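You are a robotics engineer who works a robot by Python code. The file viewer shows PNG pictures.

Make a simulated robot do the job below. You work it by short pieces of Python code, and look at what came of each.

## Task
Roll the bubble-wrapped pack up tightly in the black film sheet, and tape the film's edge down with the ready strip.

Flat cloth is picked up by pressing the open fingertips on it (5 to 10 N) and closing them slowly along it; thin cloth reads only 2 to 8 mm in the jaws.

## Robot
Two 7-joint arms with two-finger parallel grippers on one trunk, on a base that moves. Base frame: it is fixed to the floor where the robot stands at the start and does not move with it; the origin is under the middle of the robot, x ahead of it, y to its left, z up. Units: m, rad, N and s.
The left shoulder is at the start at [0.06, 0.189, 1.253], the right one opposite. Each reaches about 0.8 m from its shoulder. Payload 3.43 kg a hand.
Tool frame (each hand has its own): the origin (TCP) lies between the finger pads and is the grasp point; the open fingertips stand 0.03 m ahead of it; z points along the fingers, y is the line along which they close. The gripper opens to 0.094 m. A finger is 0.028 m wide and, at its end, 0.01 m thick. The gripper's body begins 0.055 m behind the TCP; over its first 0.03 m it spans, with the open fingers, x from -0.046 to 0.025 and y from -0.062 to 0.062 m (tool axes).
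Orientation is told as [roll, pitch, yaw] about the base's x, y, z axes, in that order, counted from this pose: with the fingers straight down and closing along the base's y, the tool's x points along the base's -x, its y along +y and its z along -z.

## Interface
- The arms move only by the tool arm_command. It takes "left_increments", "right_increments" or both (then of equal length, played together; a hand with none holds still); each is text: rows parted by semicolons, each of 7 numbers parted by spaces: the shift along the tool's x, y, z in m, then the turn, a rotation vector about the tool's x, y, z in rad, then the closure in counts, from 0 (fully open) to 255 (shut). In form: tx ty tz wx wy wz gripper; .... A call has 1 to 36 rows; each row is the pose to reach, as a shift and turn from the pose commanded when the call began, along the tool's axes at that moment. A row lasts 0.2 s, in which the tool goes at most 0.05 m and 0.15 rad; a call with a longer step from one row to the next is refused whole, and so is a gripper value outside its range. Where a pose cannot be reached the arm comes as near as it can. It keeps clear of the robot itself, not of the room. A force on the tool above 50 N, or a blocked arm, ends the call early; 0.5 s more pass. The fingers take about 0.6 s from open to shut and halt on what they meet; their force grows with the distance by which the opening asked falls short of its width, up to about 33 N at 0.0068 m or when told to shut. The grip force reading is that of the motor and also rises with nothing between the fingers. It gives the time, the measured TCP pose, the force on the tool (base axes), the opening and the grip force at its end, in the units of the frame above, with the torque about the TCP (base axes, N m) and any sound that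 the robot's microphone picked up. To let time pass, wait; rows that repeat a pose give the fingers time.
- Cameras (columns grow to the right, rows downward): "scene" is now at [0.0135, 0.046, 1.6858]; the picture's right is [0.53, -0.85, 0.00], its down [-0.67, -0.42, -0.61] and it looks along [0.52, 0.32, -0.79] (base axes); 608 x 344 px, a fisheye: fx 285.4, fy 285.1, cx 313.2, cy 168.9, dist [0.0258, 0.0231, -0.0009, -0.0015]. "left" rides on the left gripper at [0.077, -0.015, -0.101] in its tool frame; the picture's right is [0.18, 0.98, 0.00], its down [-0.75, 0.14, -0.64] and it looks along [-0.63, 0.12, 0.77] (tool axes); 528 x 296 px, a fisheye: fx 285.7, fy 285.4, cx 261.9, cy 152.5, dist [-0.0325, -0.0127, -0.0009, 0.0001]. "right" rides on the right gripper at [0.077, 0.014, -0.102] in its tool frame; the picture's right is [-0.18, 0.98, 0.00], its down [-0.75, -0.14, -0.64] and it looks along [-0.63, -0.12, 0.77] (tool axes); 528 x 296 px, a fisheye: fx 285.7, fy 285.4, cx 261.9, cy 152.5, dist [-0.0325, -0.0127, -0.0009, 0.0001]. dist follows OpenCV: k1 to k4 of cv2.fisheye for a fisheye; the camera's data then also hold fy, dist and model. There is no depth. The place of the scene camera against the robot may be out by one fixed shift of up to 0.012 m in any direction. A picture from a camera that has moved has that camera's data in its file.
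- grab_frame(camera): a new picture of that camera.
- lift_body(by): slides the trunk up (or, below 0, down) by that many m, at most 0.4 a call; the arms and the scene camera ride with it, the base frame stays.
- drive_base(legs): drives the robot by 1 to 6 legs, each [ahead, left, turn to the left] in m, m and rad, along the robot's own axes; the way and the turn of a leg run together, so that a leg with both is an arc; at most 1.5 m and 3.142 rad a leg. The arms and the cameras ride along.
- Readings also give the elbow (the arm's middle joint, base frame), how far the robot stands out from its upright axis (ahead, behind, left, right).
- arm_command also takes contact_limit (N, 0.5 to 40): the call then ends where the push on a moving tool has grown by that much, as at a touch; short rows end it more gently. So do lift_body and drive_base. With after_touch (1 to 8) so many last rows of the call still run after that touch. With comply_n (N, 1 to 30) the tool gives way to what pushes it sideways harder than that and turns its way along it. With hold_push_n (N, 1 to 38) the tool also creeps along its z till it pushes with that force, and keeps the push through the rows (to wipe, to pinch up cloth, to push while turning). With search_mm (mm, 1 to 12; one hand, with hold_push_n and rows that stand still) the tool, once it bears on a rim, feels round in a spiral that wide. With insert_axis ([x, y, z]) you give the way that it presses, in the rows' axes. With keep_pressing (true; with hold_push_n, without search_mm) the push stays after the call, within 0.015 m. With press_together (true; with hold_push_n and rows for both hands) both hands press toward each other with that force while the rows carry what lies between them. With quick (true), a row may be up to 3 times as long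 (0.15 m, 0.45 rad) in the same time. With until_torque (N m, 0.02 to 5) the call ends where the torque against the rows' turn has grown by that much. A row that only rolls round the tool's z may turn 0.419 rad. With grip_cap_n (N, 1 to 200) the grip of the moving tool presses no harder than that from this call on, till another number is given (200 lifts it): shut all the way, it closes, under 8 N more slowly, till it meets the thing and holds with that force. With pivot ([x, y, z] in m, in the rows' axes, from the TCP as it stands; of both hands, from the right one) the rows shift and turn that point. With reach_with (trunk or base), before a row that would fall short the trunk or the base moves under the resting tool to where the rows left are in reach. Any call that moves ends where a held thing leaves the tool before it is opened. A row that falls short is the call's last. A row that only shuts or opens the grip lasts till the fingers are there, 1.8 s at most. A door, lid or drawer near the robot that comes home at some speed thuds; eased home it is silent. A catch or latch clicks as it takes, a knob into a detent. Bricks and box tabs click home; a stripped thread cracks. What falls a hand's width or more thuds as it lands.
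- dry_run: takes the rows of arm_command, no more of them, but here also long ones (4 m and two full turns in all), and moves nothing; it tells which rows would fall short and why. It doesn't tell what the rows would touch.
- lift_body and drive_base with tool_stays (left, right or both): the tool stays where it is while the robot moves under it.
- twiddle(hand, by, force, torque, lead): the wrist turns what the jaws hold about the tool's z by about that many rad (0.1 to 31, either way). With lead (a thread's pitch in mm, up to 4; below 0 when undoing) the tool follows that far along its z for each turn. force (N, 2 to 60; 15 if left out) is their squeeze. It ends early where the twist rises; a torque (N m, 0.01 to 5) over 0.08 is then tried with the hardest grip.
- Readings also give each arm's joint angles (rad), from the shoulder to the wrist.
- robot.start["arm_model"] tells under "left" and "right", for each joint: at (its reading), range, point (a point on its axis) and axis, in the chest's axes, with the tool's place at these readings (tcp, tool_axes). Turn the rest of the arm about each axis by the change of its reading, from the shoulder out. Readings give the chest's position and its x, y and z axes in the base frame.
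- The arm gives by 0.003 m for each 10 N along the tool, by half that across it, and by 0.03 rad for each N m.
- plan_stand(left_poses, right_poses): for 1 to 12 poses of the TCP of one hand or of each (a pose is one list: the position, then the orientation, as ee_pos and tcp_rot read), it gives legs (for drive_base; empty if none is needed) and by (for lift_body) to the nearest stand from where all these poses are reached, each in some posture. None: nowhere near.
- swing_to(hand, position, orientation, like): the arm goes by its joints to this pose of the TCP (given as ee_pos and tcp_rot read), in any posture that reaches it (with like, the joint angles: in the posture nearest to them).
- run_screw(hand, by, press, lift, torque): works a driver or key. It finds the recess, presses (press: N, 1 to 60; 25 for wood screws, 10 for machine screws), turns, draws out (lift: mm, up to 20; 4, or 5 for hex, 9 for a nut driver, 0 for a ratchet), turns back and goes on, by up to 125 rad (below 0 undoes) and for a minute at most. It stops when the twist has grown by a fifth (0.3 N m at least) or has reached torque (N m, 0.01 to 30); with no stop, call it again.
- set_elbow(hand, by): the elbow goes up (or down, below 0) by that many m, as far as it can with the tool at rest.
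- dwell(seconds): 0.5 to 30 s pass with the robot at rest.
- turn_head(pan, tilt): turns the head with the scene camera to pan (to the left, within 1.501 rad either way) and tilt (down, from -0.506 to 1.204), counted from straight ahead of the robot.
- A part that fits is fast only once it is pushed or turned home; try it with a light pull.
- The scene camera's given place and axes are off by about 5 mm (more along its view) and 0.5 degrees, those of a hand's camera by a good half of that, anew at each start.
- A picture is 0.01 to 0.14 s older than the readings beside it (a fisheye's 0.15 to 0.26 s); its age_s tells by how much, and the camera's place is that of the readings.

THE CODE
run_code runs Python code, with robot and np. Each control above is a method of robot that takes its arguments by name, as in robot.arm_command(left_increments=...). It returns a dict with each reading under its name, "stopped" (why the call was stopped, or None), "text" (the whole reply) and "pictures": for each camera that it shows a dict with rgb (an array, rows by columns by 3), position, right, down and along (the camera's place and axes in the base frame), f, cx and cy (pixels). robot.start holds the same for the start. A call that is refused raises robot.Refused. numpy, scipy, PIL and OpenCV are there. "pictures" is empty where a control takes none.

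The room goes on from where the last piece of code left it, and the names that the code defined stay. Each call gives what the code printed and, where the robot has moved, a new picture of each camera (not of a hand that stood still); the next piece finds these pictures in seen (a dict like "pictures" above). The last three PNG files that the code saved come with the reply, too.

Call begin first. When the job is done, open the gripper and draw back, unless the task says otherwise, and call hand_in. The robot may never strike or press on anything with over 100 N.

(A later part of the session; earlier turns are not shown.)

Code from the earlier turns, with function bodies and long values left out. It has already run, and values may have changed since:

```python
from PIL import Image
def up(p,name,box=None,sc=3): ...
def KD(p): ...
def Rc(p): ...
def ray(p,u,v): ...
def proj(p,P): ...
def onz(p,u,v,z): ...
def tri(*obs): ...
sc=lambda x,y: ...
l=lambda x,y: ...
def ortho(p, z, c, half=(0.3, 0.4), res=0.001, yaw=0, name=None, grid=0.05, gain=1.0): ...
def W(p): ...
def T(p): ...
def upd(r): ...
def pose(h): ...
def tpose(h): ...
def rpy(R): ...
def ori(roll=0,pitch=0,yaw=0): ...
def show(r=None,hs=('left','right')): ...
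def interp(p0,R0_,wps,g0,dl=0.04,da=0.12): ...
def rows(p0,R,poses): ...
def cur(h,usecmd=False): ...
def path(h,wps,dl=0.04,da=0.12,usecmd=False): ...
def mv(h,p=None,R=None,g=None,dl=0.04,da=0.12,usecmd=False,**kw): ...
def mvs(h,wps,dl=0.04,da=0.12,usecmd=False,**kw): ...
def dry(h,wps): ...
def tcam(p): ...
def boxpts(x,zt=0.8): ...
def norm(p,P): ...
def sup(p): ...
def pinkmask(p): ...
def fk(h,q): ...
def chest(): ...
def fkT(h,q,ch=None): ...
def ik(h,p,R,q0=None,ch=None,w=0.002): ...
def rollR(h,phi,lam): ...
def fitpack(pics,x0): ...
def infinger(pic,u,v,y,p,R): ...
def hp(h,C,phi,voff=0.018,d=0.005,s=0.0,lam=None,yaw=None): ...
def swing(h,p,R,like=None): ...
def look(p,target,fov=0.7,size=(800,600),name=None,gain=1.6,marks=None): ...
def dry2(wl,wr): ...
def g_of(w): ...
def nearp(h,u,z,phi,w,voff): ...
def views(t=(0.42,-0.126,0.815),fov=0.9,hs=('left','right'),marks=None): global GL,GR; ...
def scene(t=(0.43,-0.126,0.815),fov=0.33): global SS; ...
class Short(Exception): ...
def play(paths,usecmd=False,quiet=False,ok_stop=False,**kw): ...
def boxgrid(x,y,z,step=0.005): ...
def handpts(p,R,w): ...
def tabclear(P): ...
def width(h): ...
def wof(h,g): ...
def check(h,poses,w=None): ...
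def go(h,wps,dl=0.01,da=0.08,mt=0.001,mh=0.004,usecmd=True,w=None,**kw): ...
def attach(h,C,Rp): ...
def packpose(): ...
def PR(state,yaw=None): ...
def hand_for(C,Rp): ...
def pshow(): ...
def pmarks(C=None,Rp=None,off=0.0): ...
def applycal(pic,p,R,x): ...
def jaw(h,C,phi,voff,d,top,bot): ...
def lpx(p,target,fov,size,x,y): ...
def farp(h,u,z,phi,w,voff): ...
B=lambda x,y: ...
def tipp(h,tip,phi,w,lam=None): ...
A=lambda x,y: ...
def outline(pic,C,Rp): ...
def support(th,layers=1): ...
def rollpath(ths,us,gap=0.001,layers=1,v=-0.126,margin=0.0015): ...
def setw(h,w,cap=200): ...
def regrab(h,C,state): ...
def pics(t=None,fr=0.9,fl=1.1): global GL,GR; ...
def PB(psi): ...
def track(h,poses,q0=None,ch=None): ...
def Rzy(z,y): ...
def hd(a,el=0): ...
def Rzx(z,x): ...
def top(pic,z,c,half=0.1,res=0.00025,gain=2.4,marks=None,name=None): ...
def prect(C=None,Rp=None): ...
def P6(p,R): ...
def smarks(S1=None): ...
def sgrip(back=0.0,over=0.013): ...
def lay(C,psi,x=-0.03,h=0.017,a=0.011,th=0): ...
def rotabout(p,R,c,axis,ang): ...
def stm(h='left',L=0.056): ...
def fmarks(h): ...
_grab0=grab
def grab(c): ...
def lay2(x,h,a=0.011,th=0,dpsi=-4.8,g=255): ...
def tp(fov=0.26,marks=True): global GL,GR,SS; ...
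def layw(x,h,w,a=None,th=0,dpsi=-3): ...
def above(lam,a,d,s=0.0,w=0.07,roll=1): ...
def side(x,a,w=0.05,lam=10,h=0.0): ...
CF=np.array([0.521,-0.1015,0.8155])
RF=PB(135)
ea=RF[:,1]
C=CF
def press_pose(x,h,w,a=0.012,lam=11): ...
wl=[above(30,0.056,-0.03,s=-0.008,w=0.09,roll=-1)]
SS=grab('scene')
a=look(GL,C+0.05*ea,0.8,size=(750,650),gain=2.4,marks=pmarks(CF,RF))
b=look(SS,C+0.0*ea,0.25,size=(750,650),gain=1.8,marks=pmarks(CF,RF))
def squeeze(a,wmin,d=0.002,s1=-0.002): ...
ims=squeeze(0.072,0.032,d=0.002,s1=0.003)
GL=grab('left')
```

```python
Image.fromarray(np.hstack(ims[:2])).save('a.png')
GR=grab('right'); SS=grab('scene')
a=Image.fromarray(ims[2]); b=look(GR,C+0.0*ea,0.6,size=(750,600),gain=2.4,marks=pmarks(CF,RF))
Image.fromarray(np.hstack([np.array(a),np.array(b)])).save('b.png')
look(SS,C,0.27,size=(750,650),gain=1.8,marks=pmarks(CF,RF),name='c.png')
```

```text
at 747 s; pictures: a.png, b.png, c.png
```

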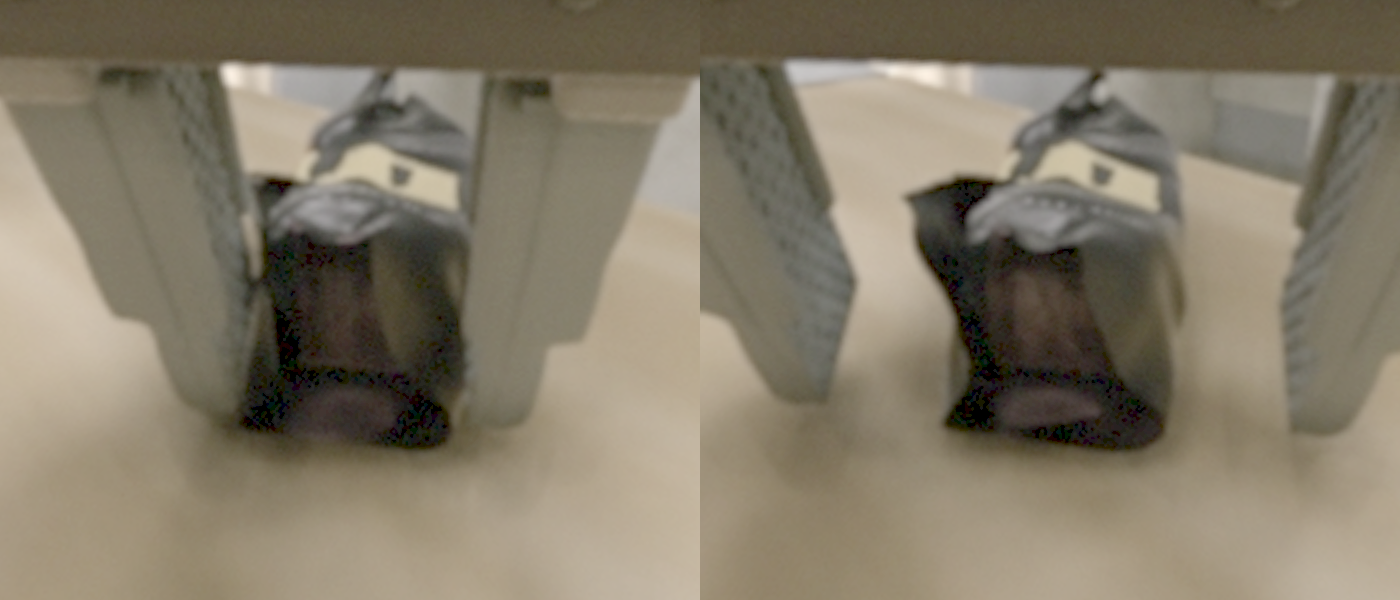

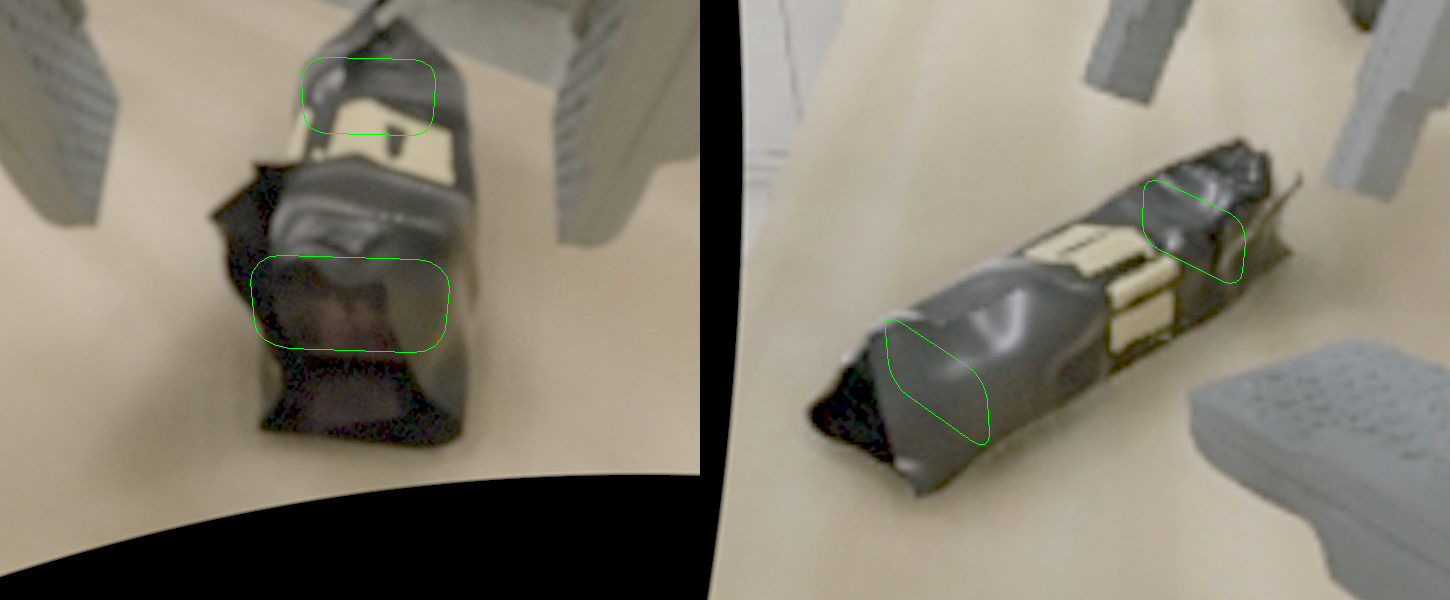

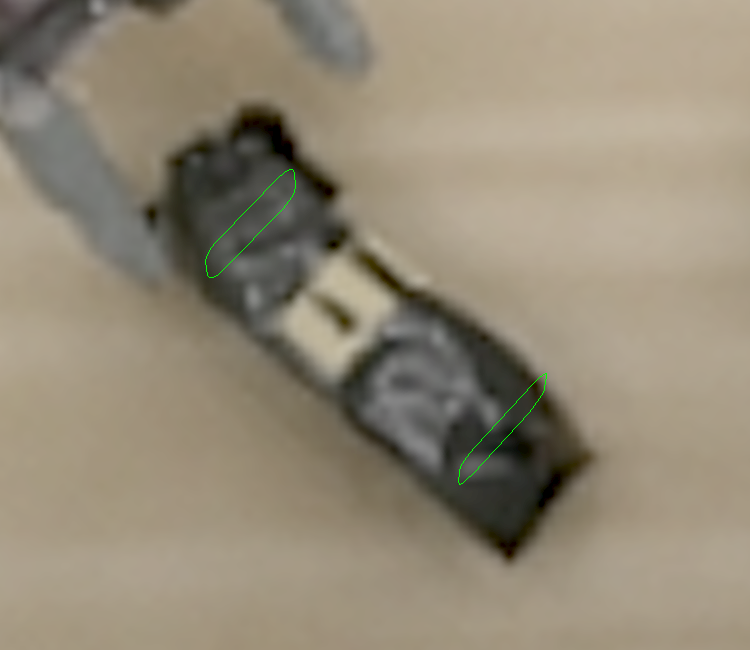

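```python
go('left',[above(30,0.07,-0.13,s=0.02,w=0.09,roll=-1)],dl=0.02,quiet=True)
wl=[hp('left',[0.50,0.18,1.02],0,0,d=0)+(0,)]
dry('left',wl); go('left',wl,dl=0.03,da=0.1)
p,R=cur('right',True)
mv('right',None,None,0,usecmd=True,quiet=True)
r=upd(robot.dwell(seconds=3)); G0=grab('right')
r=upd(robot.dwell(seconds=15)); G1=grab('right'); print([l for l in r['text'].split('\n') if 'sound' in l.lower()])
a=look(G0,C,0.6,size=(750,600),gain=2.4); b=look(G1,C,0.6,size=(750,600),gain=2.4)
Image.fromarray(np.hstack([np.array(a),np.array(b)])).save('a.png')
```

```text
clear table 0.0625 hand 0.1445
every row is in reach
clear table 0.1468 hand 0.1737
t 751.0 stopped: None
  left p [0.4969 0.1912 1.0459] z [ 0.005 -0.501 -0.865] y [1.    0.002 0.004] F [ 0.6 -0.   0.1] w 0.0937 gf 0.0 q [0.607, 0.298, 0.286, 2.059, -2.581, -0.895, 0.517]
[]
at 770 s; pictures: scene, right, left, a.png
```

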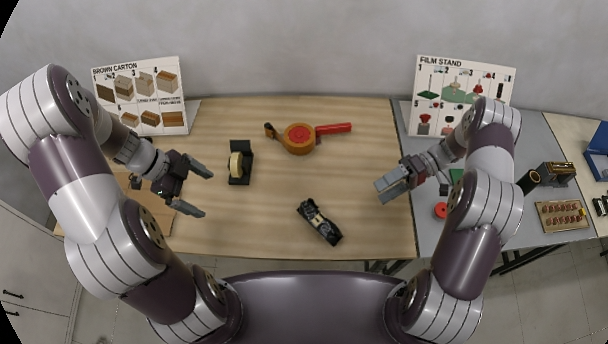

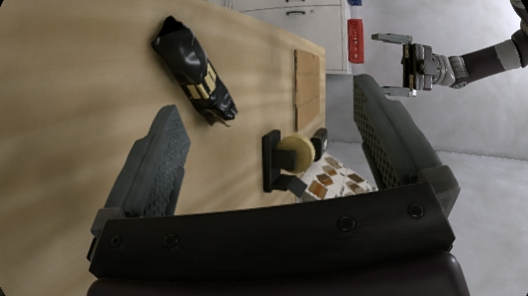

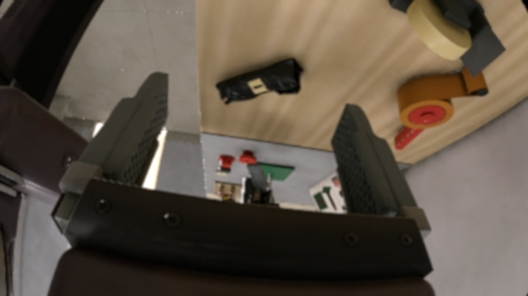

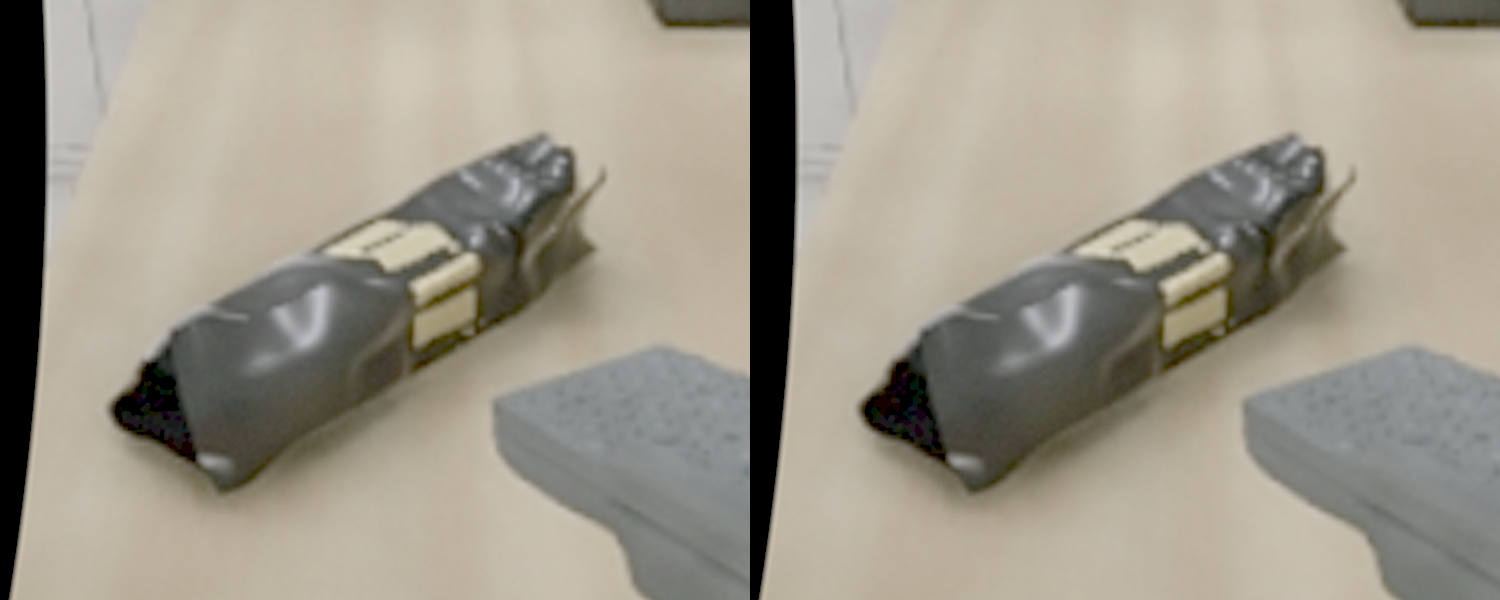

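```python
p,R=cur('right',True)
go('right',[(p+[-0.02,-0.01,0.08],R,0)],dl=0.02,quiet=True)
r=upd(robot.drive_base(legs=[[-0.22,0.0,0.0]])); cmd={'left':None,'right':None}; show()
SS=_grab0('scene'); S0=tcam(robot.start['pictures']['scene'])
c=np.array([0.7,-0.1,0])
a=np.array(top(S0,0.80,c,half=0.9,res=0.0015,gain=1.2))[350:880]; b=np.array(top(SS,0.80,c,half=0.9,res=0.0015,gain=1.2))[350:880]
Image.fromarray(np.vstack([a,b])).save('a.png')
```

```text
clear table 0.1222 hand 0.3873
t 773.3 stopped: None
  left p [0.2809 0.1901 1.0463] z [ 0.003 -0.5   -0.866] y [ 1.    -0.005  0.006] F [-0.3  0.   0.1] w 0.0937 gf 0.1 q [0.607, 0.298, 0.286, 2.059, -2.583, -0.895, 0.518]
  right p [ 0.3105 -0.2823  1.049 ] z [-0.393  0.855 -0.339] y [-0.142  0.308  0.941] F [-0.6  0.5 -0.1] w 0.0938 gf 0.0 q [0.463, 0.749, 0.319, 1.59, -2.512, -1.613, 1.864]
at 773 s; pictures: scene, right, left, a.png
```

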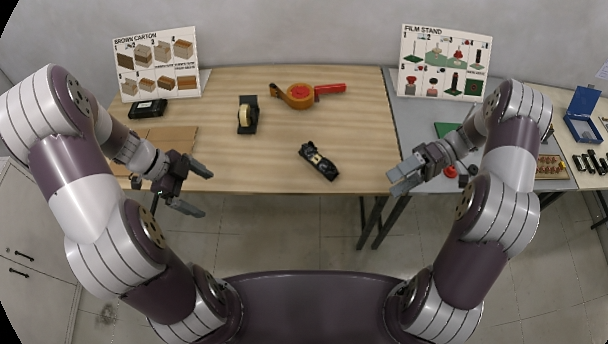

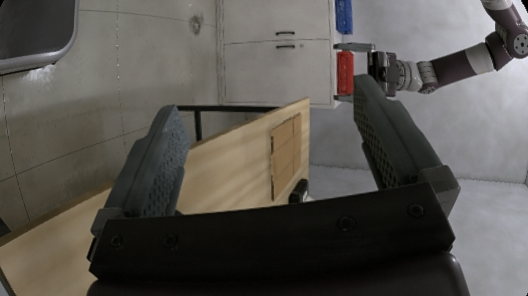

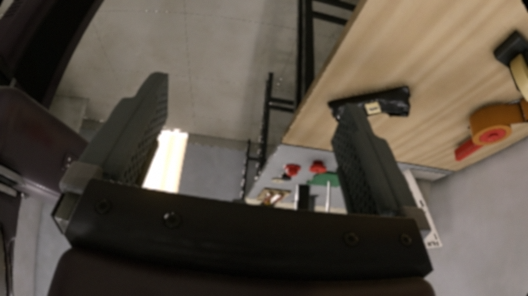

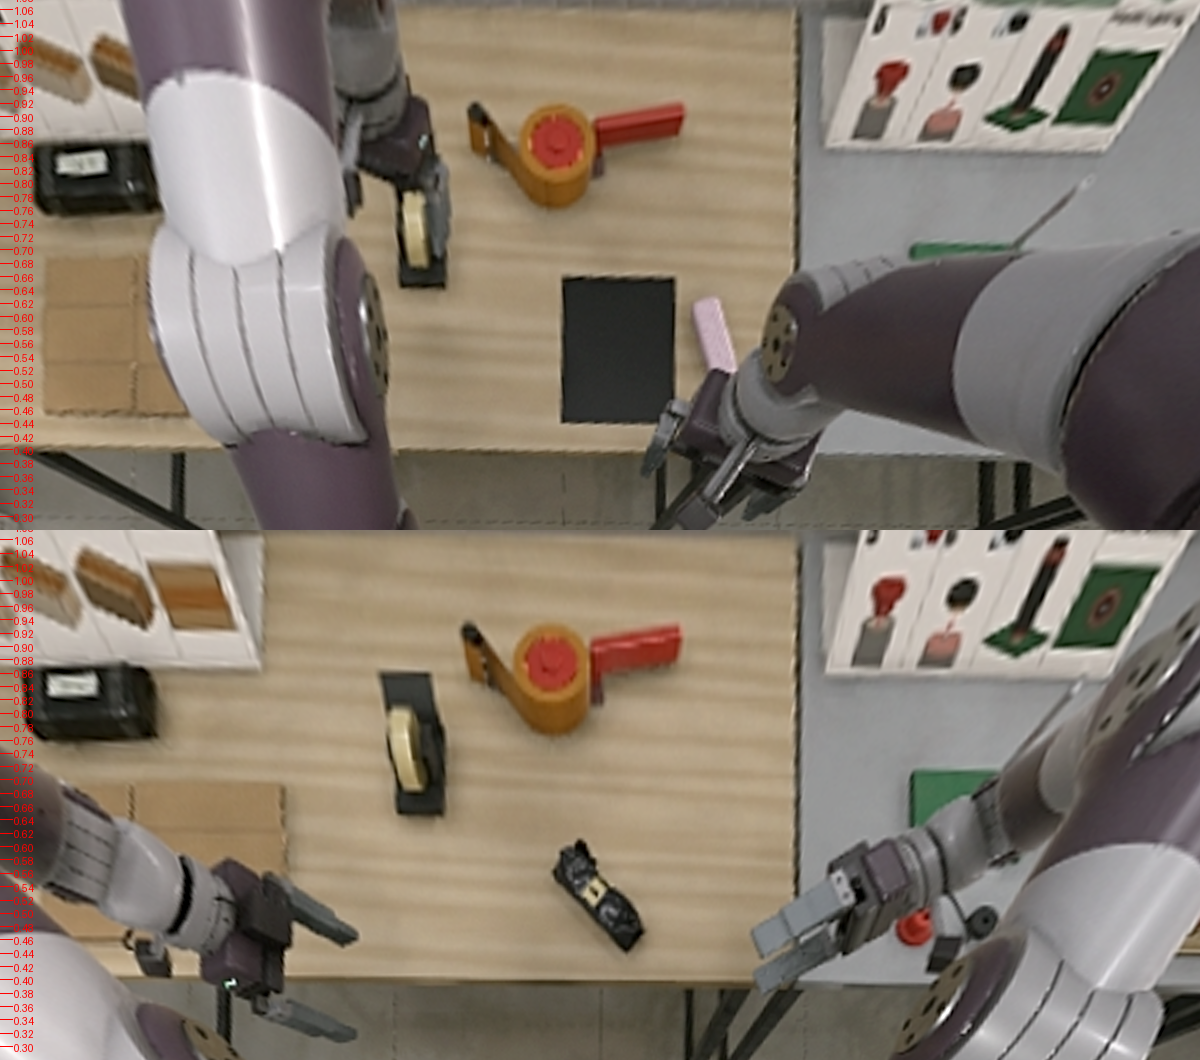

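Request:
hand_in()

```text
Handed in.
```

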